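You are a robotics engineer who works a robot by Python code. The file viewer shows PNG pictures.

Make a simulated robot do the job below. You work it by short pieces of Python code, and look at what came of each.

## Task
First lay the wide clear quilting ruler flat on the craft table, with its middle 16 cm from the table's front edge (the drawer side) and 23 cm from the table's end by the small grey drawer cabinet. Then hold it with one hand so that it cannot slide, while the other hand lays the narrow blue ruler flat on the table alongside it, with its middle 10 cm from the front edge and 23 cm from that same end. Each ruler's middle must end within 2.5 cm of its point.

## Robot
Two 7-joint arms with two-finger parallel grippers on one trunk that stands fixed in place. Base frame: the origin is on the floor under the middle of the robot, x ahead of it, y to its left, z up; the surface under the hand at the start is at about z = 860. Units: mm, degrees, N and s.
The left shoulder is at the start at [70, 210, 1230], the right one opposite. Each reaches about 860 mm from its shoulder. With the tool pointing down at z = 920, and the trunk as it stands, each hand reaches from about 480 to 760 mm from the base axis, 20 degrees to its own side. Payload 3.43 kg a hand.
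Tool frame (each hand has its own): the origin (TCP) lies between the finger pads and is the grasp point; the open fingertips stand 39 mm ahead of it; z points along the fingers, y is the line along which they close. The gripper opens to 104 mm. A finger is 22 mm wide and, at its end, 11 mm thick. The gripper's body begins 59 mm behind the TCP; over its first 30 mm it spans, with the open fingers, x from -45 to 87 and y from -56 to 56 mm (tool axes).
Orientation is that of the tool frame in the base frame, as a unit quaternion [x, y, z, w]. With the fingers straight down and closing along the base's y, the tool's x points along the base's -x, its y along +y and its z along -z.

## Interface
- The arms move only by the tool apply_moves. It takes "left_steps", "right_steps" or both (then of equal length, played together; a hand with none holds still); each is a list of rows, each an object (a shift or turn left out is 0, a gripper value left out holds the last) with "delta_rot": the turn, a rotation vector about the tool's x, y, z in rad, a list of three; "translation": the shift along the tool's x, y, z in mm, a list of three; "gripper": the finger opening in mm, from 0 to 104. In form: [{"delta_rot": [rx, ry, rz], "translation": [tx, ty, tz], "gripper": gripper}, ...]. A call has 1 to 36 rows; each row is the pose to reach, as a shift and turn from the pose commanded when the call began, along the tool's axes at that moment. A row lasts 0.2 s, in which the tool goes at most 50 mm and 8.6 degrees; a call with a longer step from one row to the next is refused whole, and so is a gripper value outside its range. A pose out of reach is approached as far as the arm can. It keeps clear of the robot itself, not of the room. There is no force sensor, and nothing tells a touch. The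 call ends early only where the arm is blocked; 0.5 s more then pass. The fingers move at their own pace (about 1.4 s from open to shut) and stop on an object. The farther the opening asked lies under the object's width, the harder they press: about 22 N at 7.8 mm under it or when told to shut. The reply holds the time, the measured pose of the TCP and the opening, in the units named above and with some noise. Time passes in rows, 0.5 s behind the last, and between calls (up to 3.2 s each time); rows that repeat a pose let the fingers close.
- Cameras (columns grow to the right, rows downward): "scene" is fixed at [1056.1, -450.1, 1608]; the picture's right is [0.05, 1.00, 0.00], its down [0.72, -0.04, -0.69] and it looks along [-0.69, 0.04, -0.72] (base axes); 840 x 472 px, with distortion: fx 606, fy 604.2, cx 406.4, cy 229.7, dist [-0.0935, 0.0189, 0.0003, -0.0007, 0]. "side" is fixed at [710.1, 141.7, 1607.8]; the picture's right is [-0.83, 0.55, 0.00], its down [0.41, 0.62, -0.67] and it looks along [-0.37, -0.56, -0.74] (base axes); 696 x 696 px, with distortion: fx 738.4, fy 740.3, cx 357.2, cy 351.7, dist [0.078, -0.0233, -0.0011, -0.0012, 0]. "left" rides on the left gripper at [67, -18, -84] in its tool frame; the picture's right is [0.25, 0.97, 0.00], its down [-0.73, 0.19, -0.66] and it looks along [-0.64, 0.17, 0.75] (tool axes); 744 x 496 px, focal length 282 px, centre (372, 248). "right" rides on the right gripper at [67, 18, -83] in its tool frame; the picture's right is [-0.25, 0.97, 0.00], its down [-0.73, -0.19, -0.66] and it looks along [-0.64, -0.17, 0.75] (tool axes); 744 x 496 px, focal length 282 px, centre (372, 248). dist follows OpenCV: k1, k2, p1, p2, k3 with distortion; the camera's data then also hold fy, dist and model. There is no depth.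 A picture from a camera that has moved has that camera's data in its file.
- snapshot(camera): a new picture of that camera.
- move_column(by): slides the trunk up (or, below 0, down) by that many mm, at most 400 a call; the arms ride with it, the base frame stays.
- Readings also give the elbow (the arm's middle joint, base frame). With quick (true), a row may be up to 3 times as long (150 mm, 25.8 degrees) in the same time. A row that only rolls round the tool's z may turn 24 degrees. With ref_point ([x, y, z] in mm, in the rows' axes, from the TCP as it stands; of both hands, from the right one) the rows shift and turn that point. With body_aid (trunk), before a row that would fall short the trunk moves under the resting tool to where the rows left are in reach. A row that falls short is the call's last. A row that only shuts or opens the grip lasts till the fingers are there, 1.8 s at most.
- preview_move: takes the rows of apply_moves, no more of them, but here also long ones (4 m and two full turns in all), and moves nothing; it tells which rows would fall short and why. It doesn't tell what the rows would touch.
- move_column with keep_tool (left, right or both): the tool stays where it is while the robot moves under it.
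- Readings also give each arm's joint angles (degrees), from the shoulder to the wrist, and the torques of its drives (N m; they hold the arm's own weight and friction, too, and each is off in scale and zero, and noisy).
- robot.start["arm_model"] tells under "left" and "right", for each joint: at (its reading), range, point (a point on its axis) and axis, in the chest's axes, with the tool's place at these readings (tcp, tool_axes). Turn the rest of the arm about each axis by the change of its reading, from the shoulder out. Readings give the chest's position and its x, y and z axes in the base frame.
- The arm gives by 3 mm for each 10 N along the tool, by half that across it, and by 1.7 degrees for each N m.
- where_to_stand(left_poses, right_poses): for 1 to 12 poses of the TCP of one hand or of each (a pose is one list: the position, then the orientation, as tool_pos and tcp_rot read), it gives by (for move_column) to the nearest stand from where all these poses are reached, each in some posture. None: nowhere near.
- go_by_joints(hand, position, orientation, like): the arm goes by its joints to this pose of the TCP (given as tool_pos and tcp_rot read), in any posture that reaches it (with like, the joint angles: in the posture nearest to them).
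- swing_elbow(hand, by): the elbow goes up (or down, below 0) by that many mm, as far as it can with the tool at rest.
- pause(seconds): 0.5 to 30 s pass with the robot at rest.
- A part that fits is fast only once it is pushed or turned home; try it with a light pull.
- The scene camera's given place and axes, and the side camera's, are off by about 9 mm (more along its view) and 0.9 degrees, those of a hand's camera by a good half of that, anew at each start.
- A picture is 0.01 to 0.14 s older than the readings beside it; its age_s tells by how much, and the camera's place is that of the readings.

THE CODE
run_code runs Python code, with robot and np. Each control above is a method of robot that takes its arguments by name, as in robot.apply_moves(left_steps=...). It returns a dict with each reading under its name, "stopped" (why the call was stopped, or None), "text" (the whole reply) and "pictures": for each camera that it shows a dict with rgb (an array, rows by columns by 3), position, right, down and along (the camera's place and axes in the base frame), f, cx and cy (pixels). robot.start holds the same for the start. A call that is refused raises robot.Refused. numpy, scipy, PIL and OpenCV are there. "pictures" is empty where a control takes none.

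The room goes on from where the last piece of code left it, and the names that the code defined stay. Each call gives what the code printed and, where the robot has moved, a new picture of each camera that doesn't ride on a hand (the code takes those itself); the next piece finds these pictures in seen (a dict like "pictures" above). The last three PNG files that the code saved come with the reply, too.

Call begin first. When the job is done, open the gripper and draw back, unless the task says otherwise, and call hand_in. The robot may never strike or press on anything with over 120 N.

Request:
begin()

```text
The code runs in /workdir/runs/start0.
clock: 0.0
left_tool_pos: [307.3, -29.2, 1066.5]
left_tcp_rot: [-0.001, 1.0, 0.001, -0.002]
left_opening: 104.1
left_joint angles: [120.9, 0.7, -94.7, 129.6, -66.3, 20.7, -138.0]
left_joint torques: [13.09, 4.09, 6.24, -2.61, -0.12, 0.13, -0.12]
left_elbow: [373.3, 184.2, 1411.9]
right_tool_pos: [347.7, -529.9, 1061.9]
right_tcp_rot: [0.0, 1.0, 0.001, -0.001]
right_opening: 104.0
right_joint angles: [-5.6, 115.8, -2.2, 107.1, -74.0, 21.9, 111.0]
right_joint torques: [8.05, 16.0, 7.0, -2.04, 0.09, 0.1, 0.04]
right_elbow: [114.5, -527.5, 1381.4]
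trunk travel left (down, up): [-725.0, 215.0]
chest position: [2.8, -2.5, 1230.4]
chest axes: [[1.0, 0.0002, -0.0028], [-0.0002, 1.0, 0.0024], [0.0028, -0.0024, 1.0]]
at 0 s; pictures: scene, side
```

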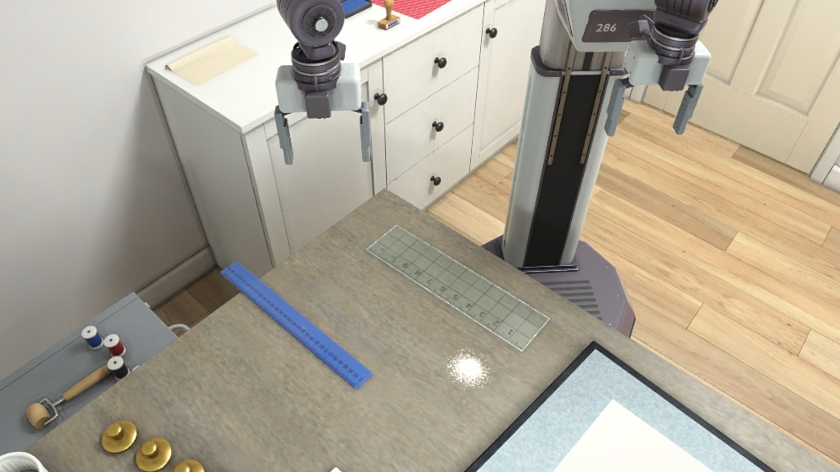

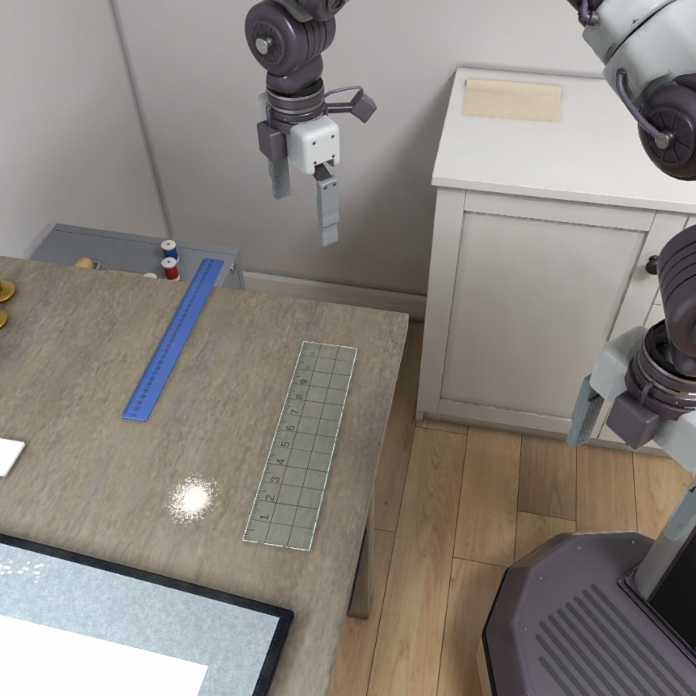

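```python
from PIL import Image
import cv2, json
print(robot.start.keys())
for k,v in robot.start['pictures'].items():
    print(k,{a:(b if a!='rgb' else b.shape) for a,b in v.items()})
print(json.dumps(robot.start['arm_model'],default=str))
def save(p,name,s=1,crop=None):
    im=Image.fromarray(p['rgb'] if isinstance(p,dict) else p)
    if crop: im=im.crop(crop)
    if s!=1: im=im.resize((int(im.width*s),int(im.height*s)),Image.LANCZOS)
    im.save(name)
L=robot.snapshot(camera='left'); R=robot.snapshot(camera='right')
print(L['text'])
pl=L['pictures']['left']; pr=R['pictures']['right']
print({a:b for a,b in pr.items() if a!='rgb'})
save(pl,'l.png',1.5); save(pr,'r.png',1.5)
save(robot.start['pictures']['scene'],'s.png',2)
```

```text
dict_keys(['stopped', 'text', 'clock', 'left_tool_pos', 'left_tcp_rot', 'left_opening', 'left_joint angles', 'left_joint torques', 'left_elbow', 'right_tool_pos', 'right_tcp_rot', 'right_opening', 'right_joint angles', 'right_joint torques', 'right_elbow', 'trunk travel left (down, up)', 'chest position', 'chest axes', 'pictures', 'arm_model'])
scene {'position': array([1056.1, -450.1, 1608. ]), 'right': array([0.0532, 0.9986, 0.    ]), 'down': array([ 0.7191, -0.0383, -0.6939]), 'along': array([-0.6929,  0.0369, -0.7201]), 'f': 606.0, 'cx': 406.4, 'cy': 229.7, 'fy': 604.2, 'dist': array([-0.0935,  0.0189,  0.0003, -0.0007,  0.    ]), 'model': 'radial', 'age_s': 0.036, 'rgb': (472, 840, 3)}
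right {'position': array([ 280. , -511.8, 1144.6]), 'right': array([ 2.523e-01,  9.676e-01, -8.000e-04]), 'down': array([ 0.731 , -0.1901,  0.6554]), 'along': array([ 0.634 , -0.1659, -0.7553]), 'f': 281.5, 'cx': 372.0, 'cy': 248.0, 'age_s': 0.018, 'rgb': (496, 744, 3)}
left {'position': array([ 238.7,  -45.8, 1151.5]), 'right': array([-0.2535,  0.9674,  0.0028]), 'down': array([0.7298, 0.1892, 0.657 ]), 'along': array([ 0.635 ,  0.1685, -0.754 ]), 'f': 281.5, 'cx': 372.0, 'cy': 248.0, 'age_s': 0.014, 'rgb': (496, 744, 3)}
side {'position': array([ 710.1,  141.7, 1607.8]), 'right': array([-0.8342,  0.5515,  0.    ]), 'down': array([ 0.4084,  0.6178, -0.672 ]), 'along': array([-0.3706, -0.5605, -0.7406]), 'f': 738.4, 'cx': 357.2, 'cy': 351.7, 'fy': 740.3, 'dist': array([ 0.078 , -0.0233, -0.0011, -0.0012,  0.    ]), 'model': 'radial', 'age_s': 0.049, 'rgb': (696, 696, 3)}
{"left": {"at": [120.9, 0.73, -94.66, 129.58, -66.28, 20.75, -137.96], "range": [[-66.0, 170.0], [-23.0, 147.0], [-147.0, 147.0], [2.0, 144.0], [-84.0, 84.0], [-115.0, 115.0], [-172.0, 172.0]], "point": [[66.5, 141.8, 0.1], [66.5, 212.5, -0.1], [157.8, 214.0, 54.9], [372.3, 187.2, 181.3], [280.6, -5.1, 108.4], [300.8, -23.3, 37.7], [301.0, -23.5, -17.3]], "axis": [[0.0, -1.0, 0.0024], [-0.516, 0.0021, 0.8566], [-0.8565, -0.014, -0.5159], [0.5134, 0.0792, -0.8545], [-0.6938, 0.6243, -0.359], [0.6689, 0.7434, 0.0], [-0.0037, 0.0034, 1.0]], "slides": [false, false, false, false, false, false, false], "tcp": [301.6, -24.0, -161.8], "tool_axes": [[-1.0, -0.0011, -0.0037], [-0.0011, 1.0, -0.0034], [0.0037, -0.0034, -1.0]]}, "right": {"at": [-5.63, 115.81, -2.2, 107.09, -74.02, 21.93, 111.01], "range": [[-66.0, 170.0], [-23.0, 147.0], [-147.0, 147.0], [2.0, 144.0], [-84.0, 84.0], [-115.0, 115.0], [-172.0, 172.0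]], "point": [[66.5, -135.9, 0.8], [66.5, -206.6, 0.9], [70.9, -302.4, 47.3], [111.3, -526.4, 151.7], [330.1, -497.3, 107.0], [340.5, -523.9, 36.9], [340.8, -524.1, -18.1]], "axis": [[0.0, -1.0, 0.0024], [-0.9954, 0.0002, 0.0954], [0.0415, -0.8992, 0.4356], [0.1239, 0.4373, 0.8908], [0.3311, -0.8645, 0.3783], [0.9334, 0.3588, 0.003], [0.0047, -0.0038, -1.0]], "slides": [false, false, false, false, false, false, false], "tcp": [341.5, -524.7, -162.6], "tool_axes": [[-1.0, -0.0003, -0.0047], [-0.0003, 1.0, -0.0038], [0.0047, -0.0038, -1.0]]}}
taken
{'position': array([ 280. , -511.8, 1144.6]), 'right': array([ 2.523e-01,  9.676e-01, -8.000e-04]), 'down': array([ 0.731 , -0.1901,  0.6554]), 'along': array([ 0.634 , -0.1659, -0.7553]), 'f': 281.5, 'cx': 372.0, 'cy': 248.0, 'age_s': 0.018}
at 0 s; pictures: l.png, r.png, s.png
```

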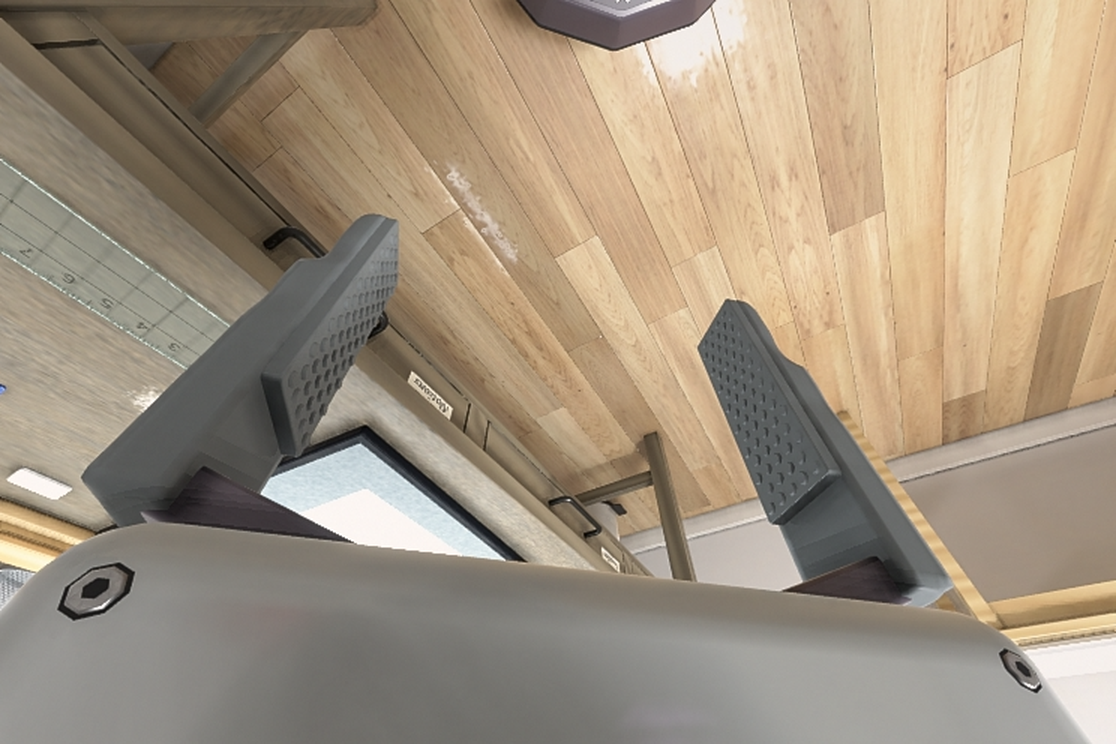

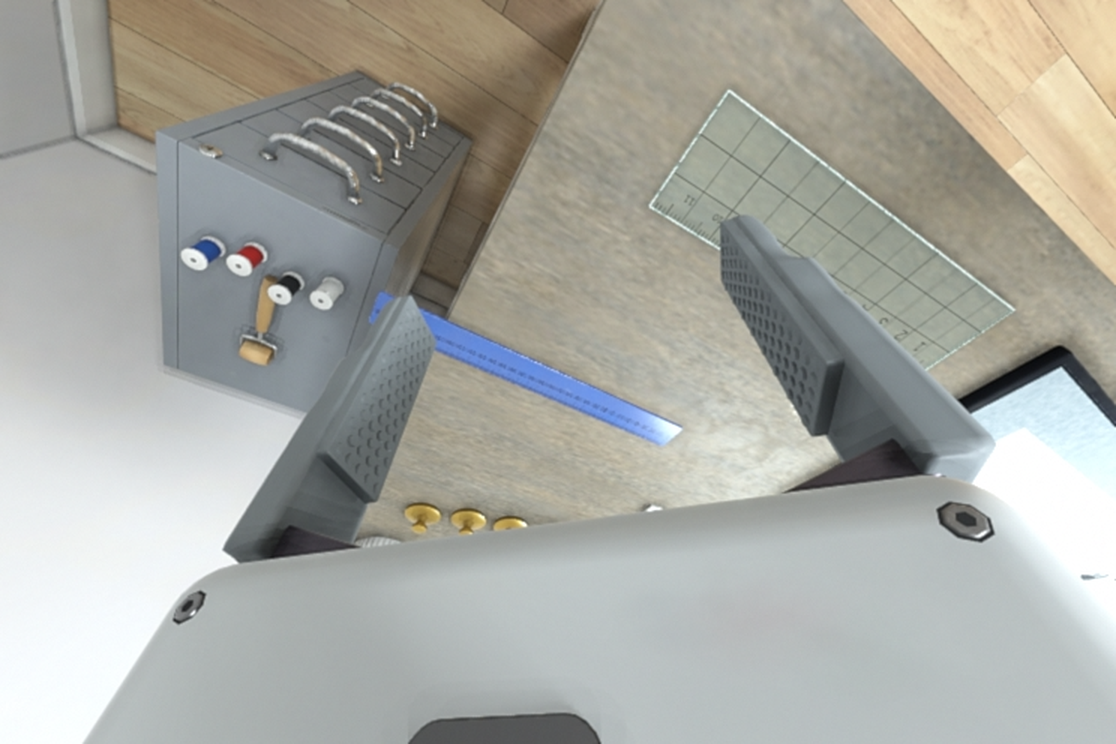

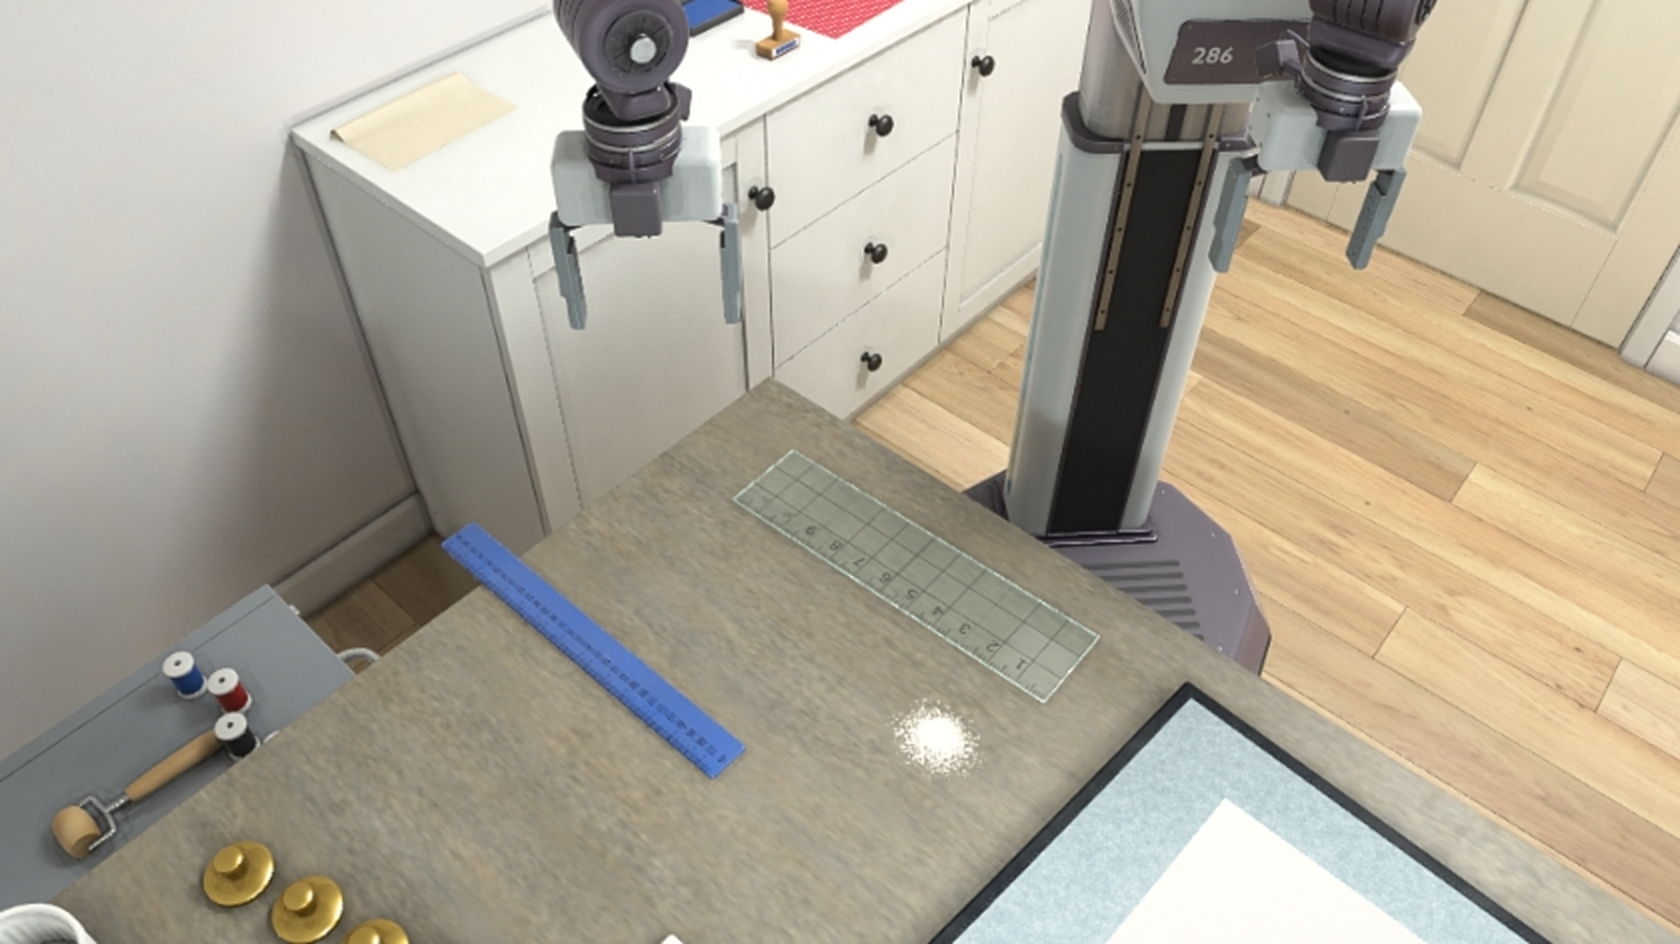

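```python
from scipy.spatial.transform import Rotation as Rot
from scipy.optimize import least_squares
from PIL import ImageDraw
np.set_printoptions(precision=1,suppress=True,linewidth=160)
def Kd(p):
    K=np.array([[p['f'],0,p['cx']],[0,p.get('fy',p['f']),p['cy']],[0,0,1.]])
    d=np.array(p.get('dist',np.zeros(5)),float)
    return K,d
def Rc(p):
    M=np.array([p['right'],p['down'],p['along']],float)
    u,s,vt=np.linalg.svd(M); return u@vt
def ray(p,uv):
    K,d=Kd(p)
    n=cv2.undistortPoints(np.array([[uv]],float),K,d)[0,0]
    v=Rc(p).T@np.array([n[0],n[1],1.]); return np.array(p['position'],float),v/np.linalg.norm(v)
def onz(p,uv,z):
    o,v=ray(p,uv); return o+v*(z-o[2])/v[2]
def proj(p,X):
    K,d=Kd(p); X=np.atleast_2d(np.array(X,float))
    Xc=(X-np.array(p['position']))@Rc(p).T
    uv,_=cv2.projectPoints(Xc,np.zeros(3),np.zeros(3),K,d); return uv[:,0,:]
def tri(obs):
    A=np.zeros((3,3));b=np.zeros(3)
    rs=[ray(p,uv) for p,uv in obs]
    for o,v in rs:
        M=np.eye(3)-np.outer(v,v);A+=M;b+=M@o
    X=np.linalg.solve(A,b)
    return X,[round(float(np.linalg.norm(np.cross(X-o,v))),1) for o,v in rs]
S0=robot.start['pictures']['scene']; D0=robot.start['pictures']['side']; R0=pr; L0=pl
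feat={'corner':[(S0,(386,189)),(D0,(408.5,314))],
'c1':[(S0,(397,225)),(D0,(357,347.5)),(R0,(486.5,60))],
'c2':[(S0,(367,249)),(D0,(303.5,341.5)),(R0,(433,137.5))],
'c3':[(S0,(522.5,351)),(D0,(243,541))],
'c4':[(S0,(550,318)),(D0,(310,550)),(R0,(677,206.5))],
'b1':[(S0,(235.5,261.5)),(D0,(223.5,260))],
'b2':[(S0,(221,273)),(D0,(204.5,258.5))],
'b3':[(S0,(357,388.5)),(D0,(122,418)),(R0,(442,297))],
'b4':[(S0,(372.5,374)),(D0,(146,420.5)),(R0,(455,286))]}
for k,o in feat.items():
    print(k,*tri(o),[onz(p,uv,860)[:2] for p,uv in o])
save(D0,'d.png',3,(80,230,440,600))
save(S0,'s.png',3,(200,170,620,420))
save(R0,'r.png',2.5,(220,0,744,340))
```

```text
corner [ 235.1 -443.2  862.8] [1.1, 1.1] [array([ 230.5, -443.6]), array([ 234.4, -444.4])]
c1 [ 335.6 -427.6  868.4] [2.3, 2.5, 2.8] [array([ 324.2, -427.4]), array([ 331.8, -430.9]), array([ 339.3, -427.2])]
c2 [ 388.7 -478.3  868. ] [3.0, 3.2, 1.5] [array([ 377.5, -479.6]), array([ 387.4, -481.1]), array([ 392.9, -478.5])]
c3 [ 595.  -257.6  865.4] [2.5, 2.5] [array([ 589.1, -257.2]), array([ 596.3, -258.9])]
c4 [ 541.1 -208.5  865. ] [3.6, 2.0, 4.2] [array([ 533.6, -204.7]), array([ 540.3, -208.7]), array([ 546.9, -207.9])]
b1 [ 402.  -692.6  865.2] [2.8, 2.8] [array([ 394. , -695.9]), array([ 402.4, -695.2])]
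b2 [ 424.  -713.2  863.5] [2.7, 2.7] [array([ 417.7, -716.2]), array([ 425.1, -714.1])]
b3 [ 641.5 -493.7  863.1] [3.4, 3.3, 0.2] [array([ 636.5, -495.7]), array([ 643.8, -493.4]), array([ 645.6, -493.3])]
b4 [ 619.3 -472.5  863.8] [2.5, 2.4, 0.3] [array([ 614.7, -474.1]), array([ 620.6, -473.2]), array([ 624.3, -471.8])]
at 0 s; pictures: d.png, s.png, r.png
```

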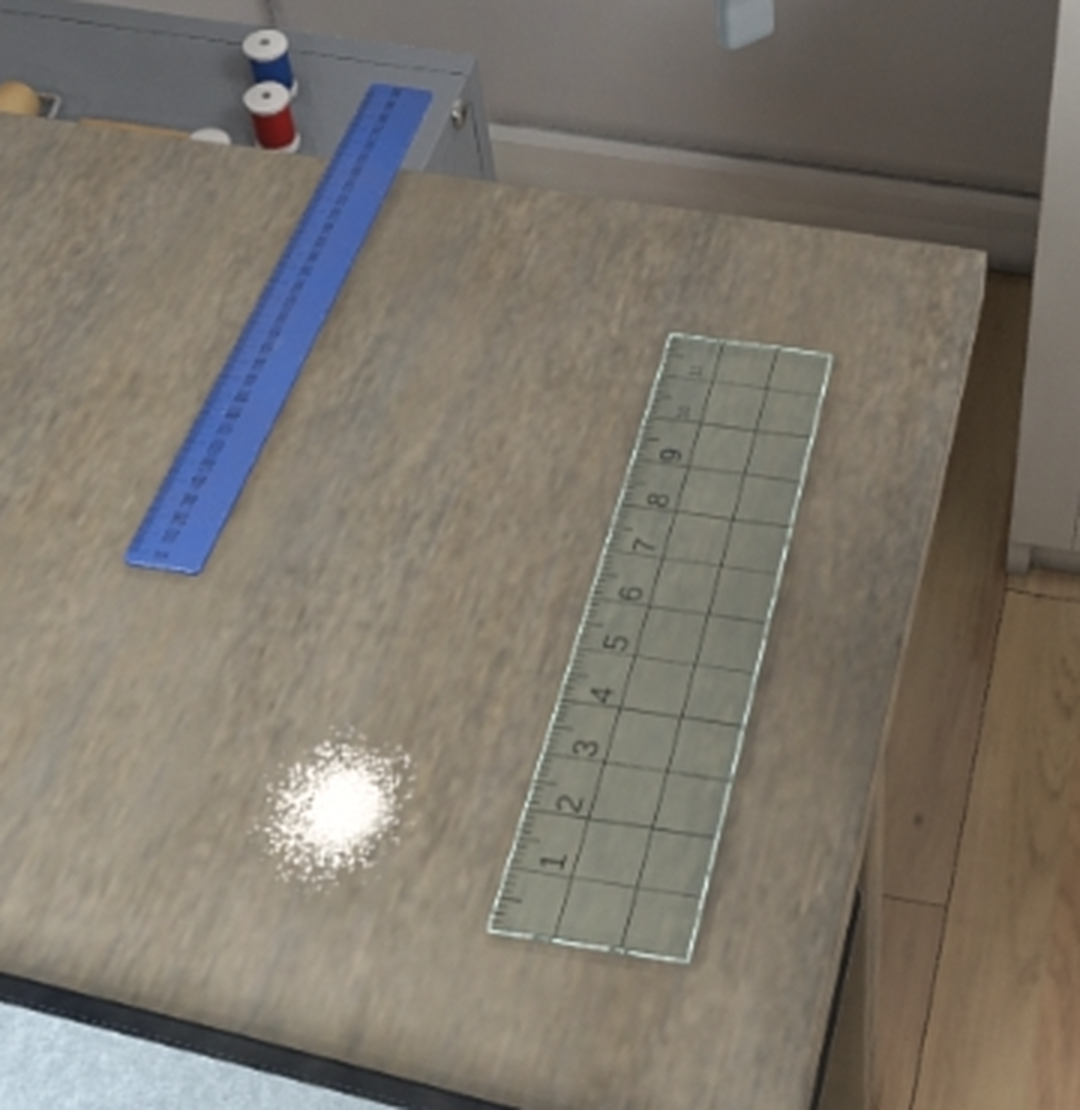

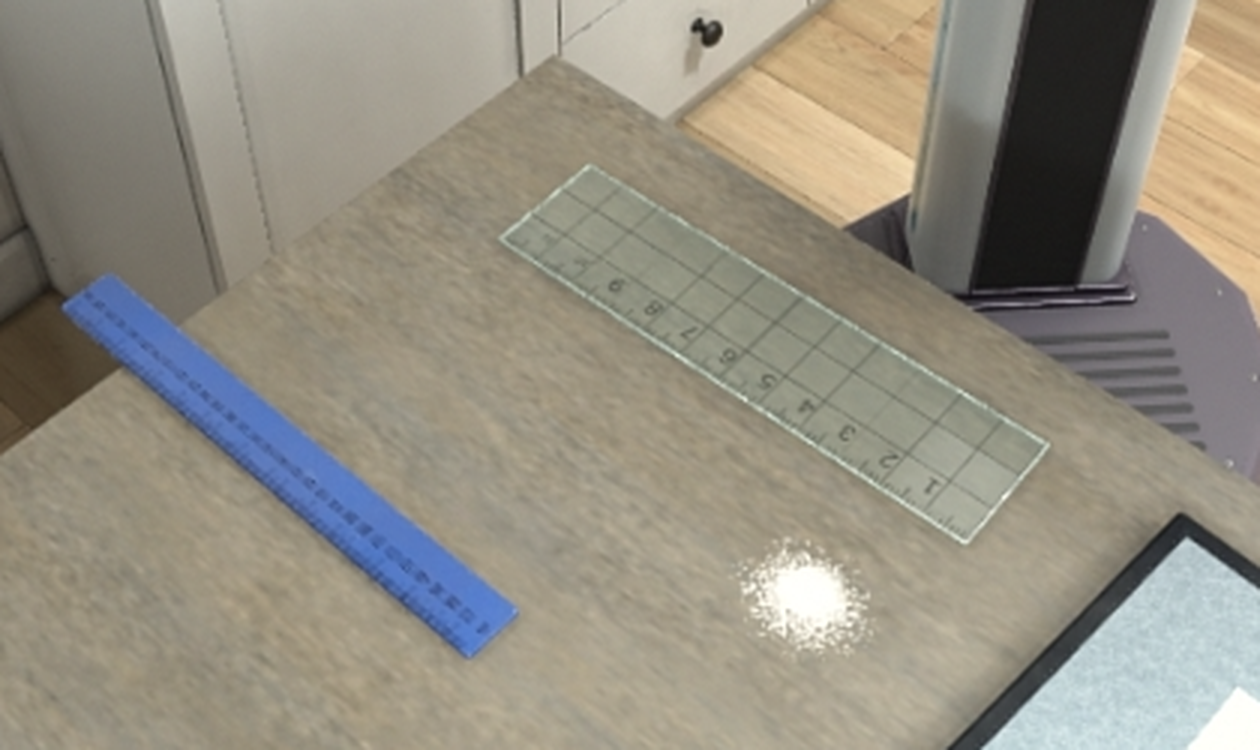

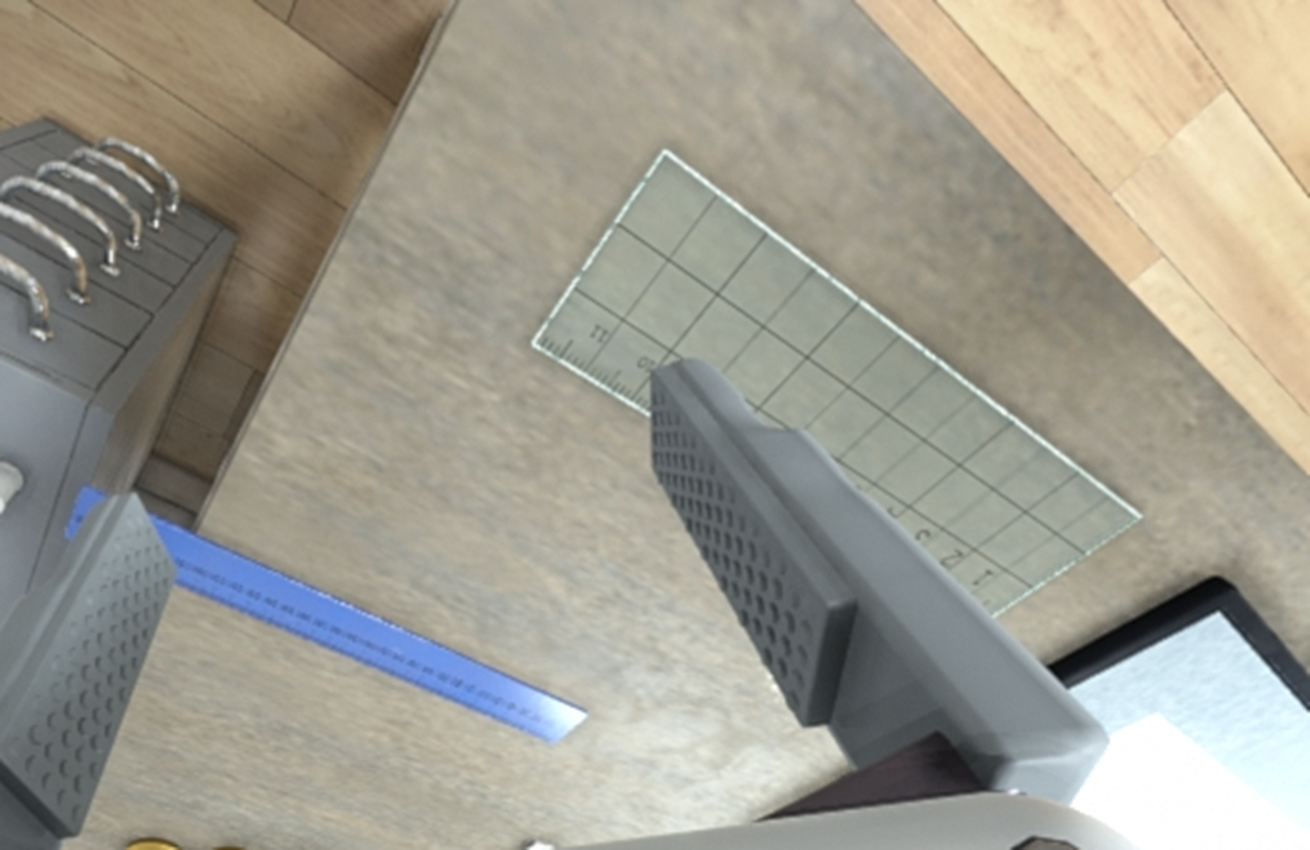

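```python
ZT=862
def pts(p,l,z=ZT): return np.array([onz(p,uv,z)[:2] for uv in l])
def ang(P):
    c=P.mean(0); d=np.linalg.svd(P-c)[2][0]; d=d if d[0]>0 else -d
    return c,round(np.degrees(np.arctan2(d[1],d[0])),2)
print('scene front',ang(pts(S0,[(386,189),(425,210),(523,271),(630,337),(839,468)])))
print('scene end',ang(pts(S0,[(386,189),(291,255),(177,338),(30,448)])))
print('side front',ang(pts(D0,[(408.5,314),(381,440),(346,620),(330,694)])))
print('side end',ang(pts(D0,[(408.5,314),(245,290),(150,277),(2,256)])))
print('right front',ang(pts(R0,[(562,0),(673,115),(743,189)])))
print('right end',ang(pts(R0,[(403,0),(340,130),(299,210)])))
def rect(p,z,x0,x1,y0,y1,s=2,fr=None):
    xs=np.arange(x0,x1,1/s); ys=np.arange(y0,y1,1/s)
    U,V=np.meshgrid(xs,ys[::-1])
    O,eu,ev=fr
    X=O[None,None,:]+U[...,None]*eu+V[...,None]*ev; X=np.concatenate([X,np.full(U.shape+(1,),z)],-1)
    uv=proj(p,X.reshape(-1,3)).reshape(U.shape+(2,)).astype(np.float32)
    return cv2.remap(p['rgb'],uv[...,0],uv[...,1],cv2.INTER_CUBIC)
save(D0,'d.png',2)
```

```text
scene front (array([ 467.8, -203.4]), np.float64(45.08))
scene end (array([ 468. , -684.2]), np.float64(-45.27))
side front (array([ 444.7, -230. ]), np.float64(45.65))
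side end (array([ 458. , -664.3]), np.float64(-44.75))
right front (array([ 426.4, -259.7]), np.float64(45.18))
right end (array([ 361.1, -565.8]), np.float64(-45.06))
at 0 s; pictures: d.png
```

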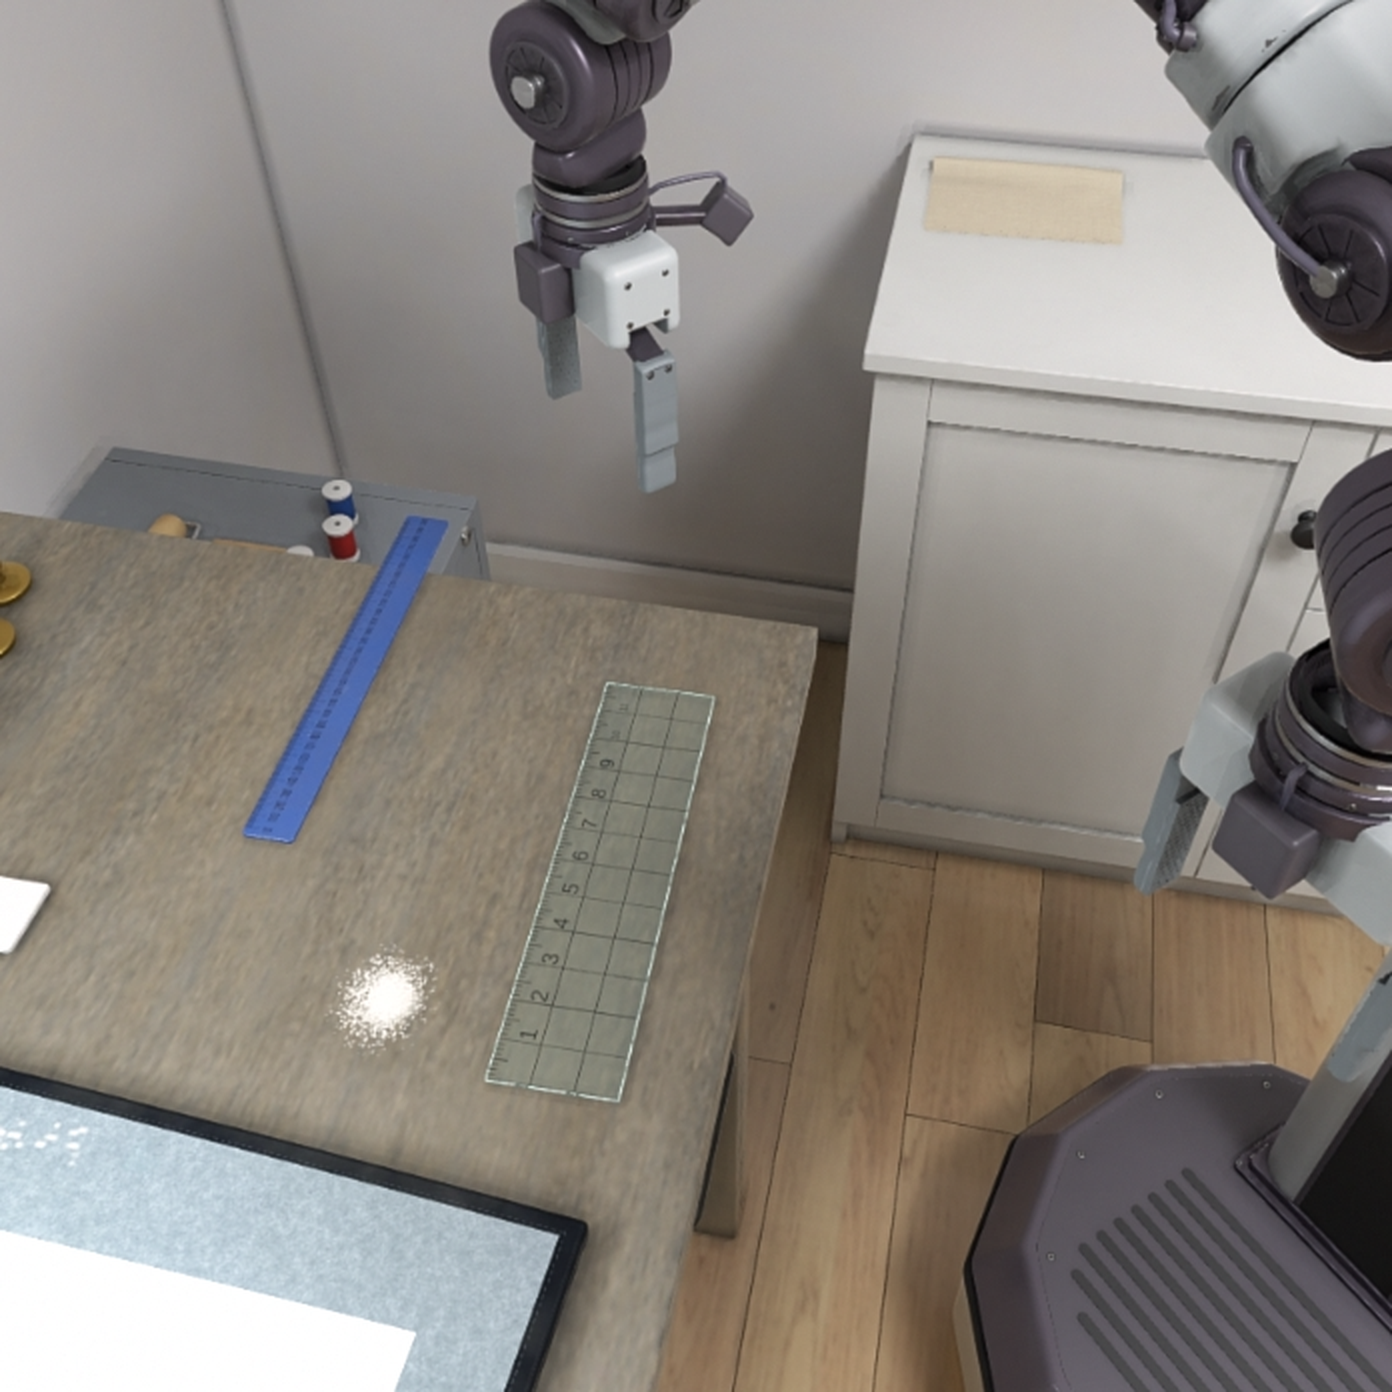

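```python
O=np.array([237.,-445.]); a=np.radians(45.1); eu=np.array([np.cos(a),np.sin(a)]); ev=np.array([np.sin(a),-np.cos(a)])
def T(X): 
    X=np.array(X,float); d=X[...,:2]-O; return np.stack([d@eu,d@ev],-1)
def B(u,v,z): return np.r_[O+u*eu+v*ev,z]
print('spot',T(onz(S0,(467,369),ZT)),T(onz(D0,(192,498),ZT)),T(onz(L0,(97,264),ZT)), proj(R0,onz(D0,(192,498),ZT)))
for k,o in feat.items(): print(k,T(tri(o)[0]))
EU=np.r_[eu,0]; EV=np.r_[ev,0]; EZ=np.array([0,0,1.])
def ori(xdir,zdir=(0,0,-1)):
    z=np.array(zdir,float); z/=np.linalg.norm(z); x=np.array(xdir,float); x-=z*(x@z); x/=np.linalg.norm(x)
    return Rot.from_matrix(np.c_[x,np.cross(z,x),z])
def pose(p,r): return [float(x) for x in p]+[float(x) for x in r.as_quat()]
rR=ori(-EU)
for nm,ps in dict(clear0=B(232,98,900),clear1=B(230,162,900),blue0=B(97,305,900),blue1=B(230,98,900)).items():
    print(nm,ps,robot.where_to_stand(right_poses=[pose(ps,rR)])['text'])
for t in (0,15,25,35,45):
    zd=EV*np.sin(np.radians(t))-EZ*np.cos(np.radians(t))
    for nm,xd in dict(mv=-EV,u=EU,mu=-EU).items():
        r=ori(xd,zd); tip=B(350,165,865)
        print(t,nm,robot.where_to_stand(left_poses=[pose(tip-45*zd,r)])['text'])
save(L0,'l.png',4,(0,100,250,360))
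```

```text
spot [340.4 194.6] [346.  196.2] [328.2 200.4] [[550.5 269.5]]
corner [-0.1 -2.6]
c1 [81.9 57.6]
c2 [ 83.5 131. ]
c3 [385.4 121.3]
c4 [382.2  48.5]
b1 [-58.9 291.6]
b2 [-58.  321.8]
b3 [251.  320.9]
b4 [250.4 290.2]
clear0 [ 470.2 -349.8  900. ] by: 0.0
clear1 [ 514.1 -396.4  900. ] by: 0.0
blue0 [ 521.5 -591.6  900. ] by: -100.0
blue1 [ 468.8 -351.3  900. ] by: 0.0
0 mv by: None
0 u by: None
0 mu by: None
15 mv by: None
15 u by: None
15 mu by: None
25 mv by: None
25 u by: None
25 mu by: None
35 mv by: None
35 u by: None
35 mu by: None
45 mv by: -200.0
45 u by: -200.0
45 mu by: -200.0
at 0 s; pictures: scene, side, l.png
```

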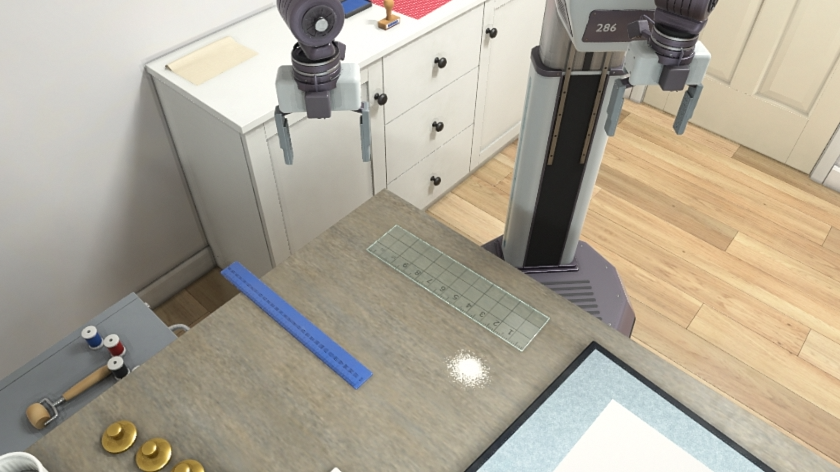

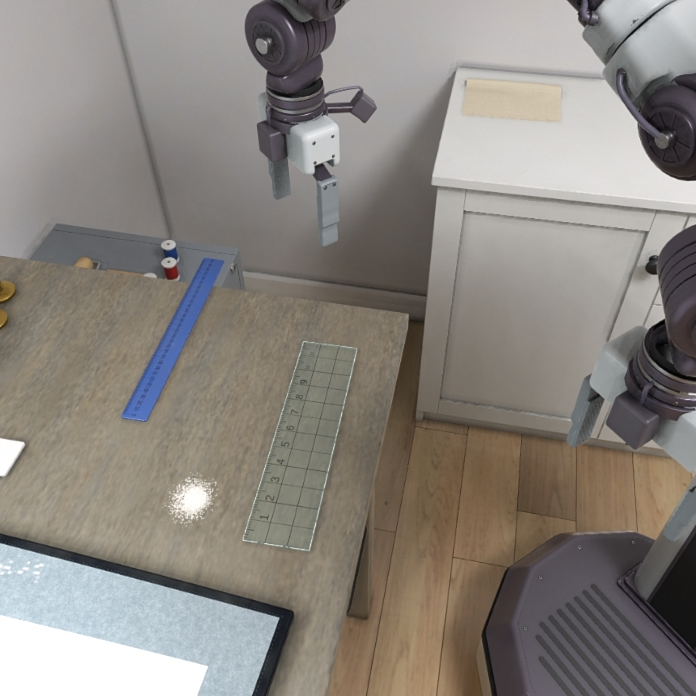

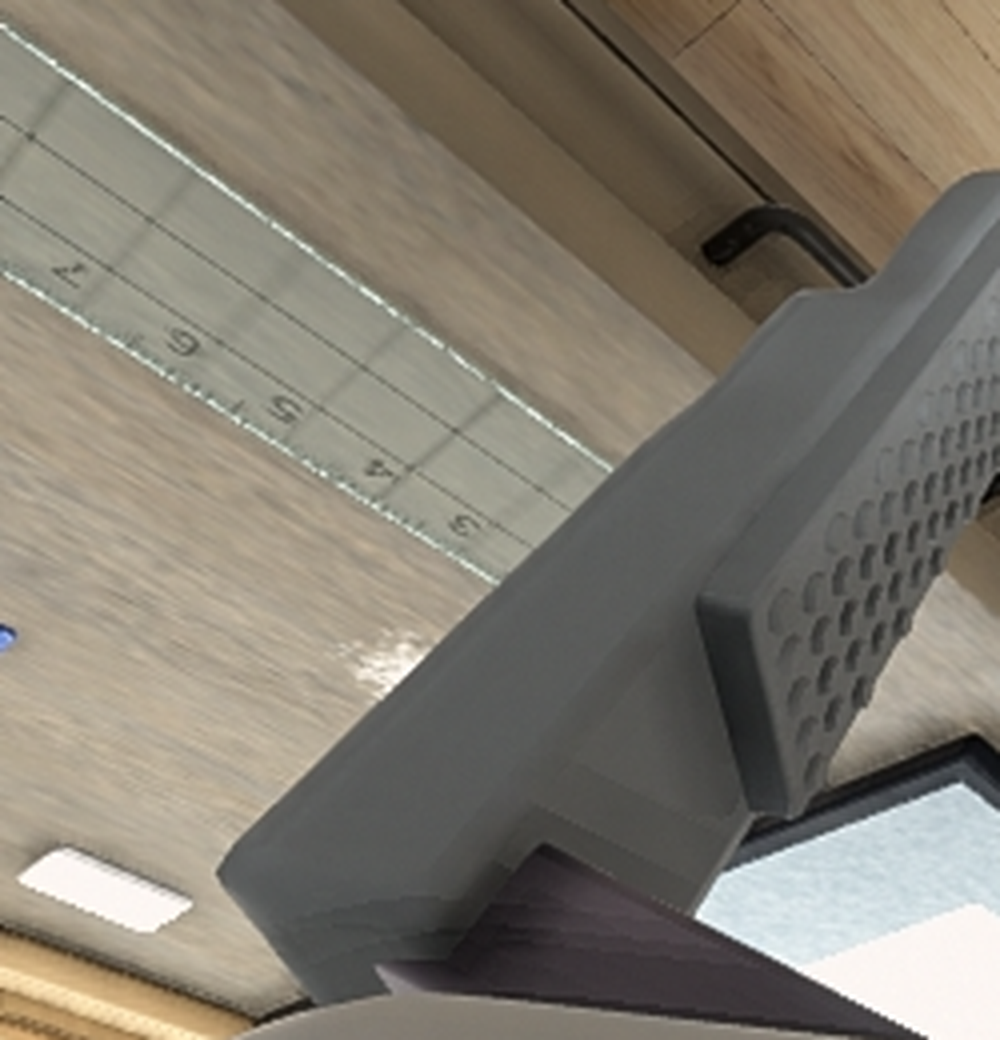

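```python
import time
t0=time.time()
def lhold(u,v,t,az=0,roll='mv'):
    h=EV*np.cos(np.radians(az))+EU*np.sin(np.radians(az))
    zd=h*np.sin(np.radians(t))-EZ*np.cos(np.radians(t))
    s=np.cross(EZ,h)
    r=ori(dict(mv=-h,pv=h,u=s,mu=-s)[roll],zd); tip=B(u,v,865)
    return tip-45*zd,r
for v in (135,150,165):
  for t in (30,35,40,45,50,55):
    print(v,t,[robot.where_to_stand(left_poses=[pose(*lhold(355,v,t,0,ro))])['text'] for ro in ('mv','pv')])
print(time.time()-t0)
for t in (45,50,55):
    print(t,robot.where_to_stand(left_poses=[pose(*lhold(355,155,t,0,'pv'))]*3,right_poses=[pose(B(97,305,900),rR),pose(B(230,98,900),rR),pose(B(230,98,960),rR)]))
```

```text
135 30 ['by: None', 'by: None']
135 35 ['by: -100.0', 'by: -100.0']
135 40 ['by: -100.0', 'by: -100.0']
135 45 ['by: -200.0', 'by: -200.0']
135 50 ['by: -200.0', 'by: -200.0']
135 55 ['by: -100.0', 'by: -100.0']
150 30 ['by: None', 'by: None']
150 35 ['by: -100.0', 'by: -100.0']
150 40 ['by: -100.0', 'by: -100.0']
150 45 ['by: -200.0', 'by: -200.0']
150 50 ['by: -200.0', 'by: -200.0']
150 55 ['by: -200.0', 'by: -200.0']
165 30 ['by: None', 'by: None']
165 35 ['by: None', 'by: None']
165 40 ['by: -100.0', 'by: -100.0']
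165 45 ['by: -200.0', 'by: -200.0']
165 50 ['by: -200.0', 'by: -200.0']
165 55 ['by: -200.0', 'by: -200.0']
8.019911527633667
45 {'stopped': None, 'text': 'by: -200.0', 'by': -200.0, 'pictures': {}}
50 {'stopped': None, 'text': 'by: -200.0', 'by': -200.0, 'pictures': {}}
55 {'stopped': None, 'text': 'by: -200.0', 'by': -200.0, 'pictures': {}}
at 0 s; pictures: scene, side
```

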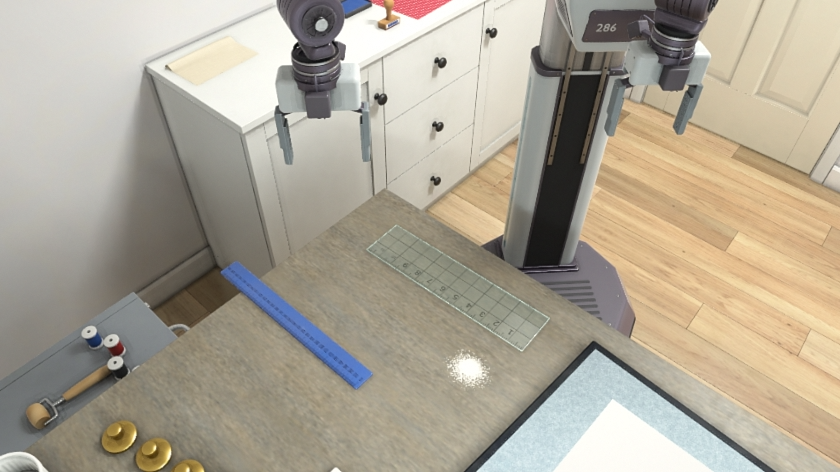

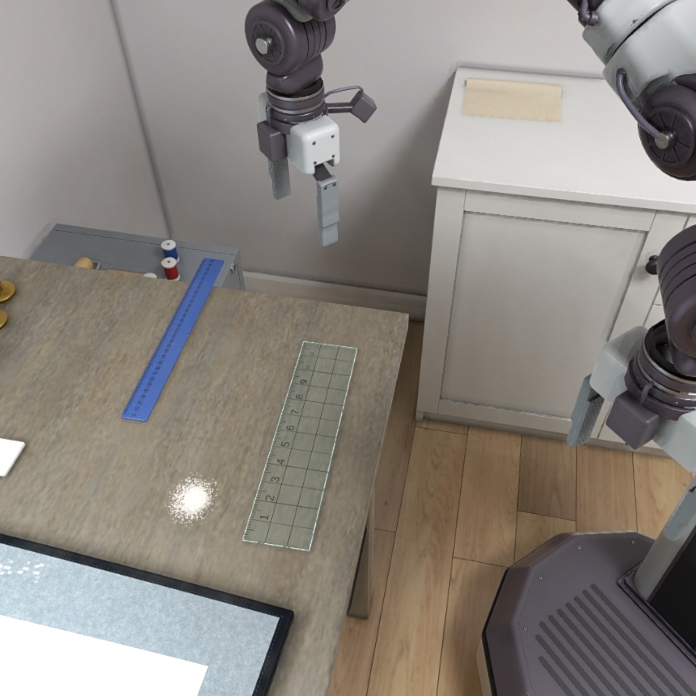

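```python
CMD={h:[np.array(robot.start[h+'_tool_pos'],float),Rot.from_quat(robot.start[h+'_tcp_rot'])] for h in ('left','right')}
last=robot.start
def meas(res,h): return np.array(res[h+'_tool_pos'],float),Rot.from_quat(res[h+'_tcp_rot'])
def mkrows(h,way,step=30,rstep=6,grip=None,hold=0):
    p0,r0=CMD[h]; rows=[]; pa,ra=p0,r0
    for p,r in way:
        p=np.array(p,float); r=ra if r is None else r
        dv=(ra.inv()*r).as_rotvec()
        n=max(1,int(np.ceil(max(np.linalg.norm(p-pa)/step,np.degrees(np.linalg.norm(dv))/rstep))))
        for i in range(1,n+1):
            pi=pa+(p-pa)*i/n; ri=ra*Rot.from_rotvec(dv*i/n)
            row={'translation':[float(x) for x in r0.inv().apply(pi-p0)],'delta_rot':[float(x) for x in (r0.inv()*ri).as_rotvec()]}
            if grip is not None: row['gripper']=float(grip)
            rows.append(row)
        pa,ra=p,r
    rows+= [dict(rows[-1]) for _ in range(hold)]
    return rows,pa,ra
def rep(res,h):
    p,r=meas(res,h); e=p-CMD[h][0]; er=np.degrees((r*CMD[h][1].inv()).as_rotvec())
    print(h,'uvz',np.r_[T(p),p[2]],'err uvz',np.array([e@EU,e@EV,e[2]]),'rot',np.array([er@EU,er@EV,er[2]]),'open',res[h+'_opening'],'chest z',res['chest position'][2],'t',res['clock'],'STOP '+str(res['stopped']) if res['stopped'] else '')
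def mv(h,way,step=30,rstep=6,grip=None,hold=0,quiet=False,**kw):
    global last
    rows,p,r=mkrows(h,way,step,rstep,grip,hold)
    res=robot.apply_moves(**{h+'_steps':rows},**kw); last=res
    CMD[h]=[p,r]
    if not quiet or res['stopped']: rep(res,h)
    if res['stopped']: print(res['text'])
    return res
def pv(h,way,step=30,rstep=6):
    rows,p,r=mkrows(h,way,step,rstep)
    return robot.preview_move(**{h+'_steps':rows})['text']
def grip(h,g,hold=1):
    return mv(h,[tuple(CMD[h])],grip=g,hold=hold)
def snap(c): return robot.snapshot(camera=c)['pictures'][c]
way=[(B(170,210,990),rR)]
print(pv('right',way))
res=mv('right',way,grip=88)
print(res['text'])
R1=snap('right'); save(R1,'r.png',1.5)
```

```text
every row is in reach
right uvz [169.9 208.3 991.4] err uvz [-0.1 -1.7  1.4] rot [-0.1  0.3 -0.1] open 88.0 chest z 1229.0 t 2.9 
clock: 2.9
left_tool_pos: [307.3, -29.3, 1066.6]
left_tcp_rot: [-0.001, 1.0, 0.001, -0.003]
left_opening: 104.1
left_joint angles: [121.0, 0.6, -94.5, 129.6, -66.3, 20.9, -137.8]
left_joint torques: [13.02, 3.6, 6.36, -2.55, -0.08, 0.1, -0.14]
left_elbow: [374.7, 184.2, 1408.7]
right_tool_pos: [504.5, -471.7, 991.4]
right_tcp_rot: [-0.383, 0.924, 0.0, 0.003]
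right_opening: 88.0
right_joint angles: [-49.1, 135.2, 15.5, 87.6, -47.3, 29.1, 80.3]
right_joint torques: [16.78, 8.36, 5.18, -3.12, 0.1, 0.07, 0.04]
right_elbow: [280.6, -455.7, 1375.8]
right joints allow a turn about the tool's z of: [100.0, -260.0]
trunk travel left (down, up): [-725.0, 215.0]
chest position: [3.7, -2.6, 1229.0]
chest axes: [[1.0, 0.0001, -0.0035], [-0.0001, 1.0, 0.002], [0.0035, -0.002, 1.0]]
at 3 s; pictures: scene, side, r.png
```

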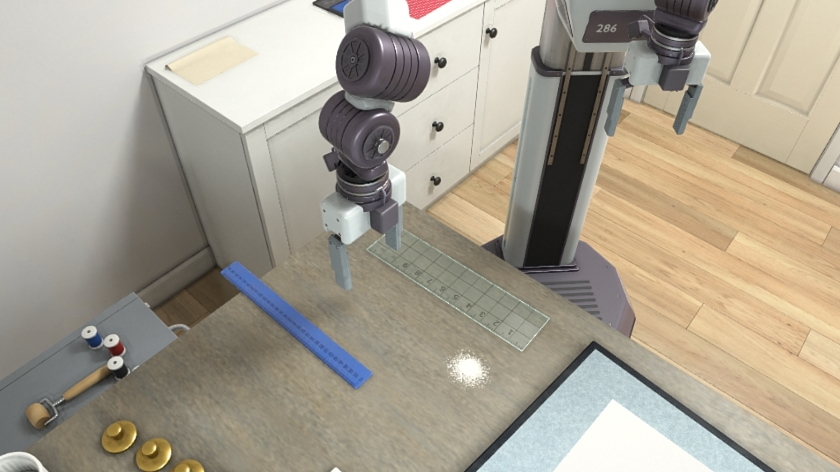

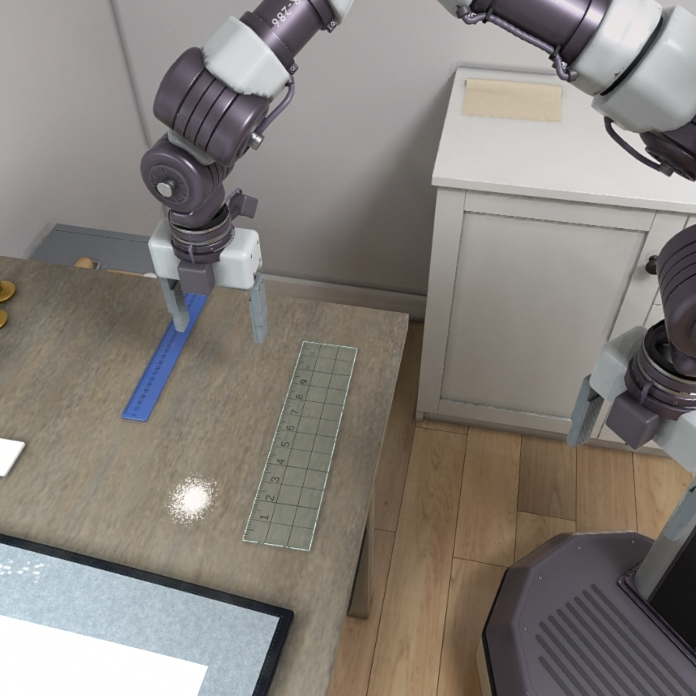

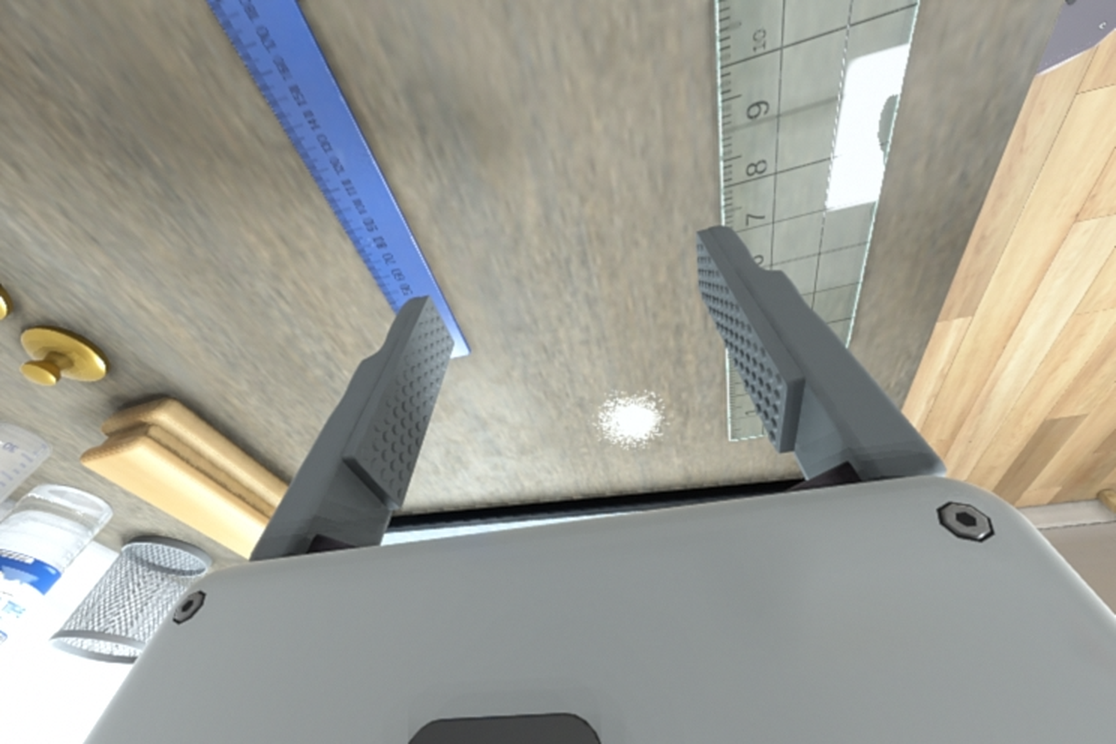

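```python
mv('right',[(B(170,210,925),rR)],grip=78,step=20,hold=2)
def probe(h,u,v,z0,zmin,r,dz=1.5,thr=1.2):
    base=[]
    z=z0
    while z>=zmin:
        res=mv(h,[(B(u,v,z),r)],quiet=True,hold=1)
        p,_=meas(res,h); e=p[2]-z
        print(round(z,1),round(p[2],1),'e',round(e,2),np.array(res[h+'_joint torques'])[:5].tolist(),res[h+'_opening'])
        if len(base)>=2 and e-np.median(base)>thr: return z
        base.append(e); z-=dz
probe('right',170,210,918,896,rR)
R2=snap('right'); save(R2,'r.png',1.5)
```

```text
right uvz [169.6 207.7 928.5] err uvz [-0.4 -2.3  3.5] rot [-0.3 -0.1  0.1] open 78.0 chest z 1229.0 t 4.3 
918 920.3 e 2.3 [18.4, 7.59, 4.75, -2.74, 0.01] 78.0
916.5 919.5 e 3.0 [17.44, 7.04, 4.85, -3.12, 0.06] 78.0
915.0 918.4 e 3.4 [17.4, 6.8, 4.71, -2.58, 0.06] 78.0
913.5 915.9 e 2.4 [17.34, 7.04, 5.03, -2.53, 0.03] 78.0
912.0 913.8 e 1.8 [17.45, 7.24, 4.88, -2.67, 0.11] 78.0
910.5 913.7 e 3.2 [16.78, 6.01, 4.64, -3.07, 0.11] 78.0
909.0 910.8 e 1.8 [18.49, 6.8, 4.77, -2.91, 0.05] 78.0
907.5 910.4 e 2.9 [18.04, 7.04, 4.9, -2.52, 0.03] 78.0
906.0 908.3 e 2.3 [17.48, 6.8, 4.95, -2.93, 0.09] 78.0
904.5 906.7 e 2.2 [17.69, 5.93, 4.73, -2.33, 0.12] 78.0
903.0 905.9 e 2.9 [17.59, 6.61, 4.64, -2.54, 0.08] 78.0
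901.5 904.2 e 2.7 [17.23, 6.66, 4.64, -3.09, 0.15] 78.0
900.0 903.4 e 3.4 [18.04, 6.63, 4.67, -2.72, 0.14] 78.0
898.5 899.5 e 1.0 [17.72, 6.54, 4.9, -2.68, 0.06] 78.0
897.0 898.9 e 1.9 [17.86, 5.93, 5.0, -2.39, 0.07] 78.0
at 12 s; pictures: scene, side, r.png
```

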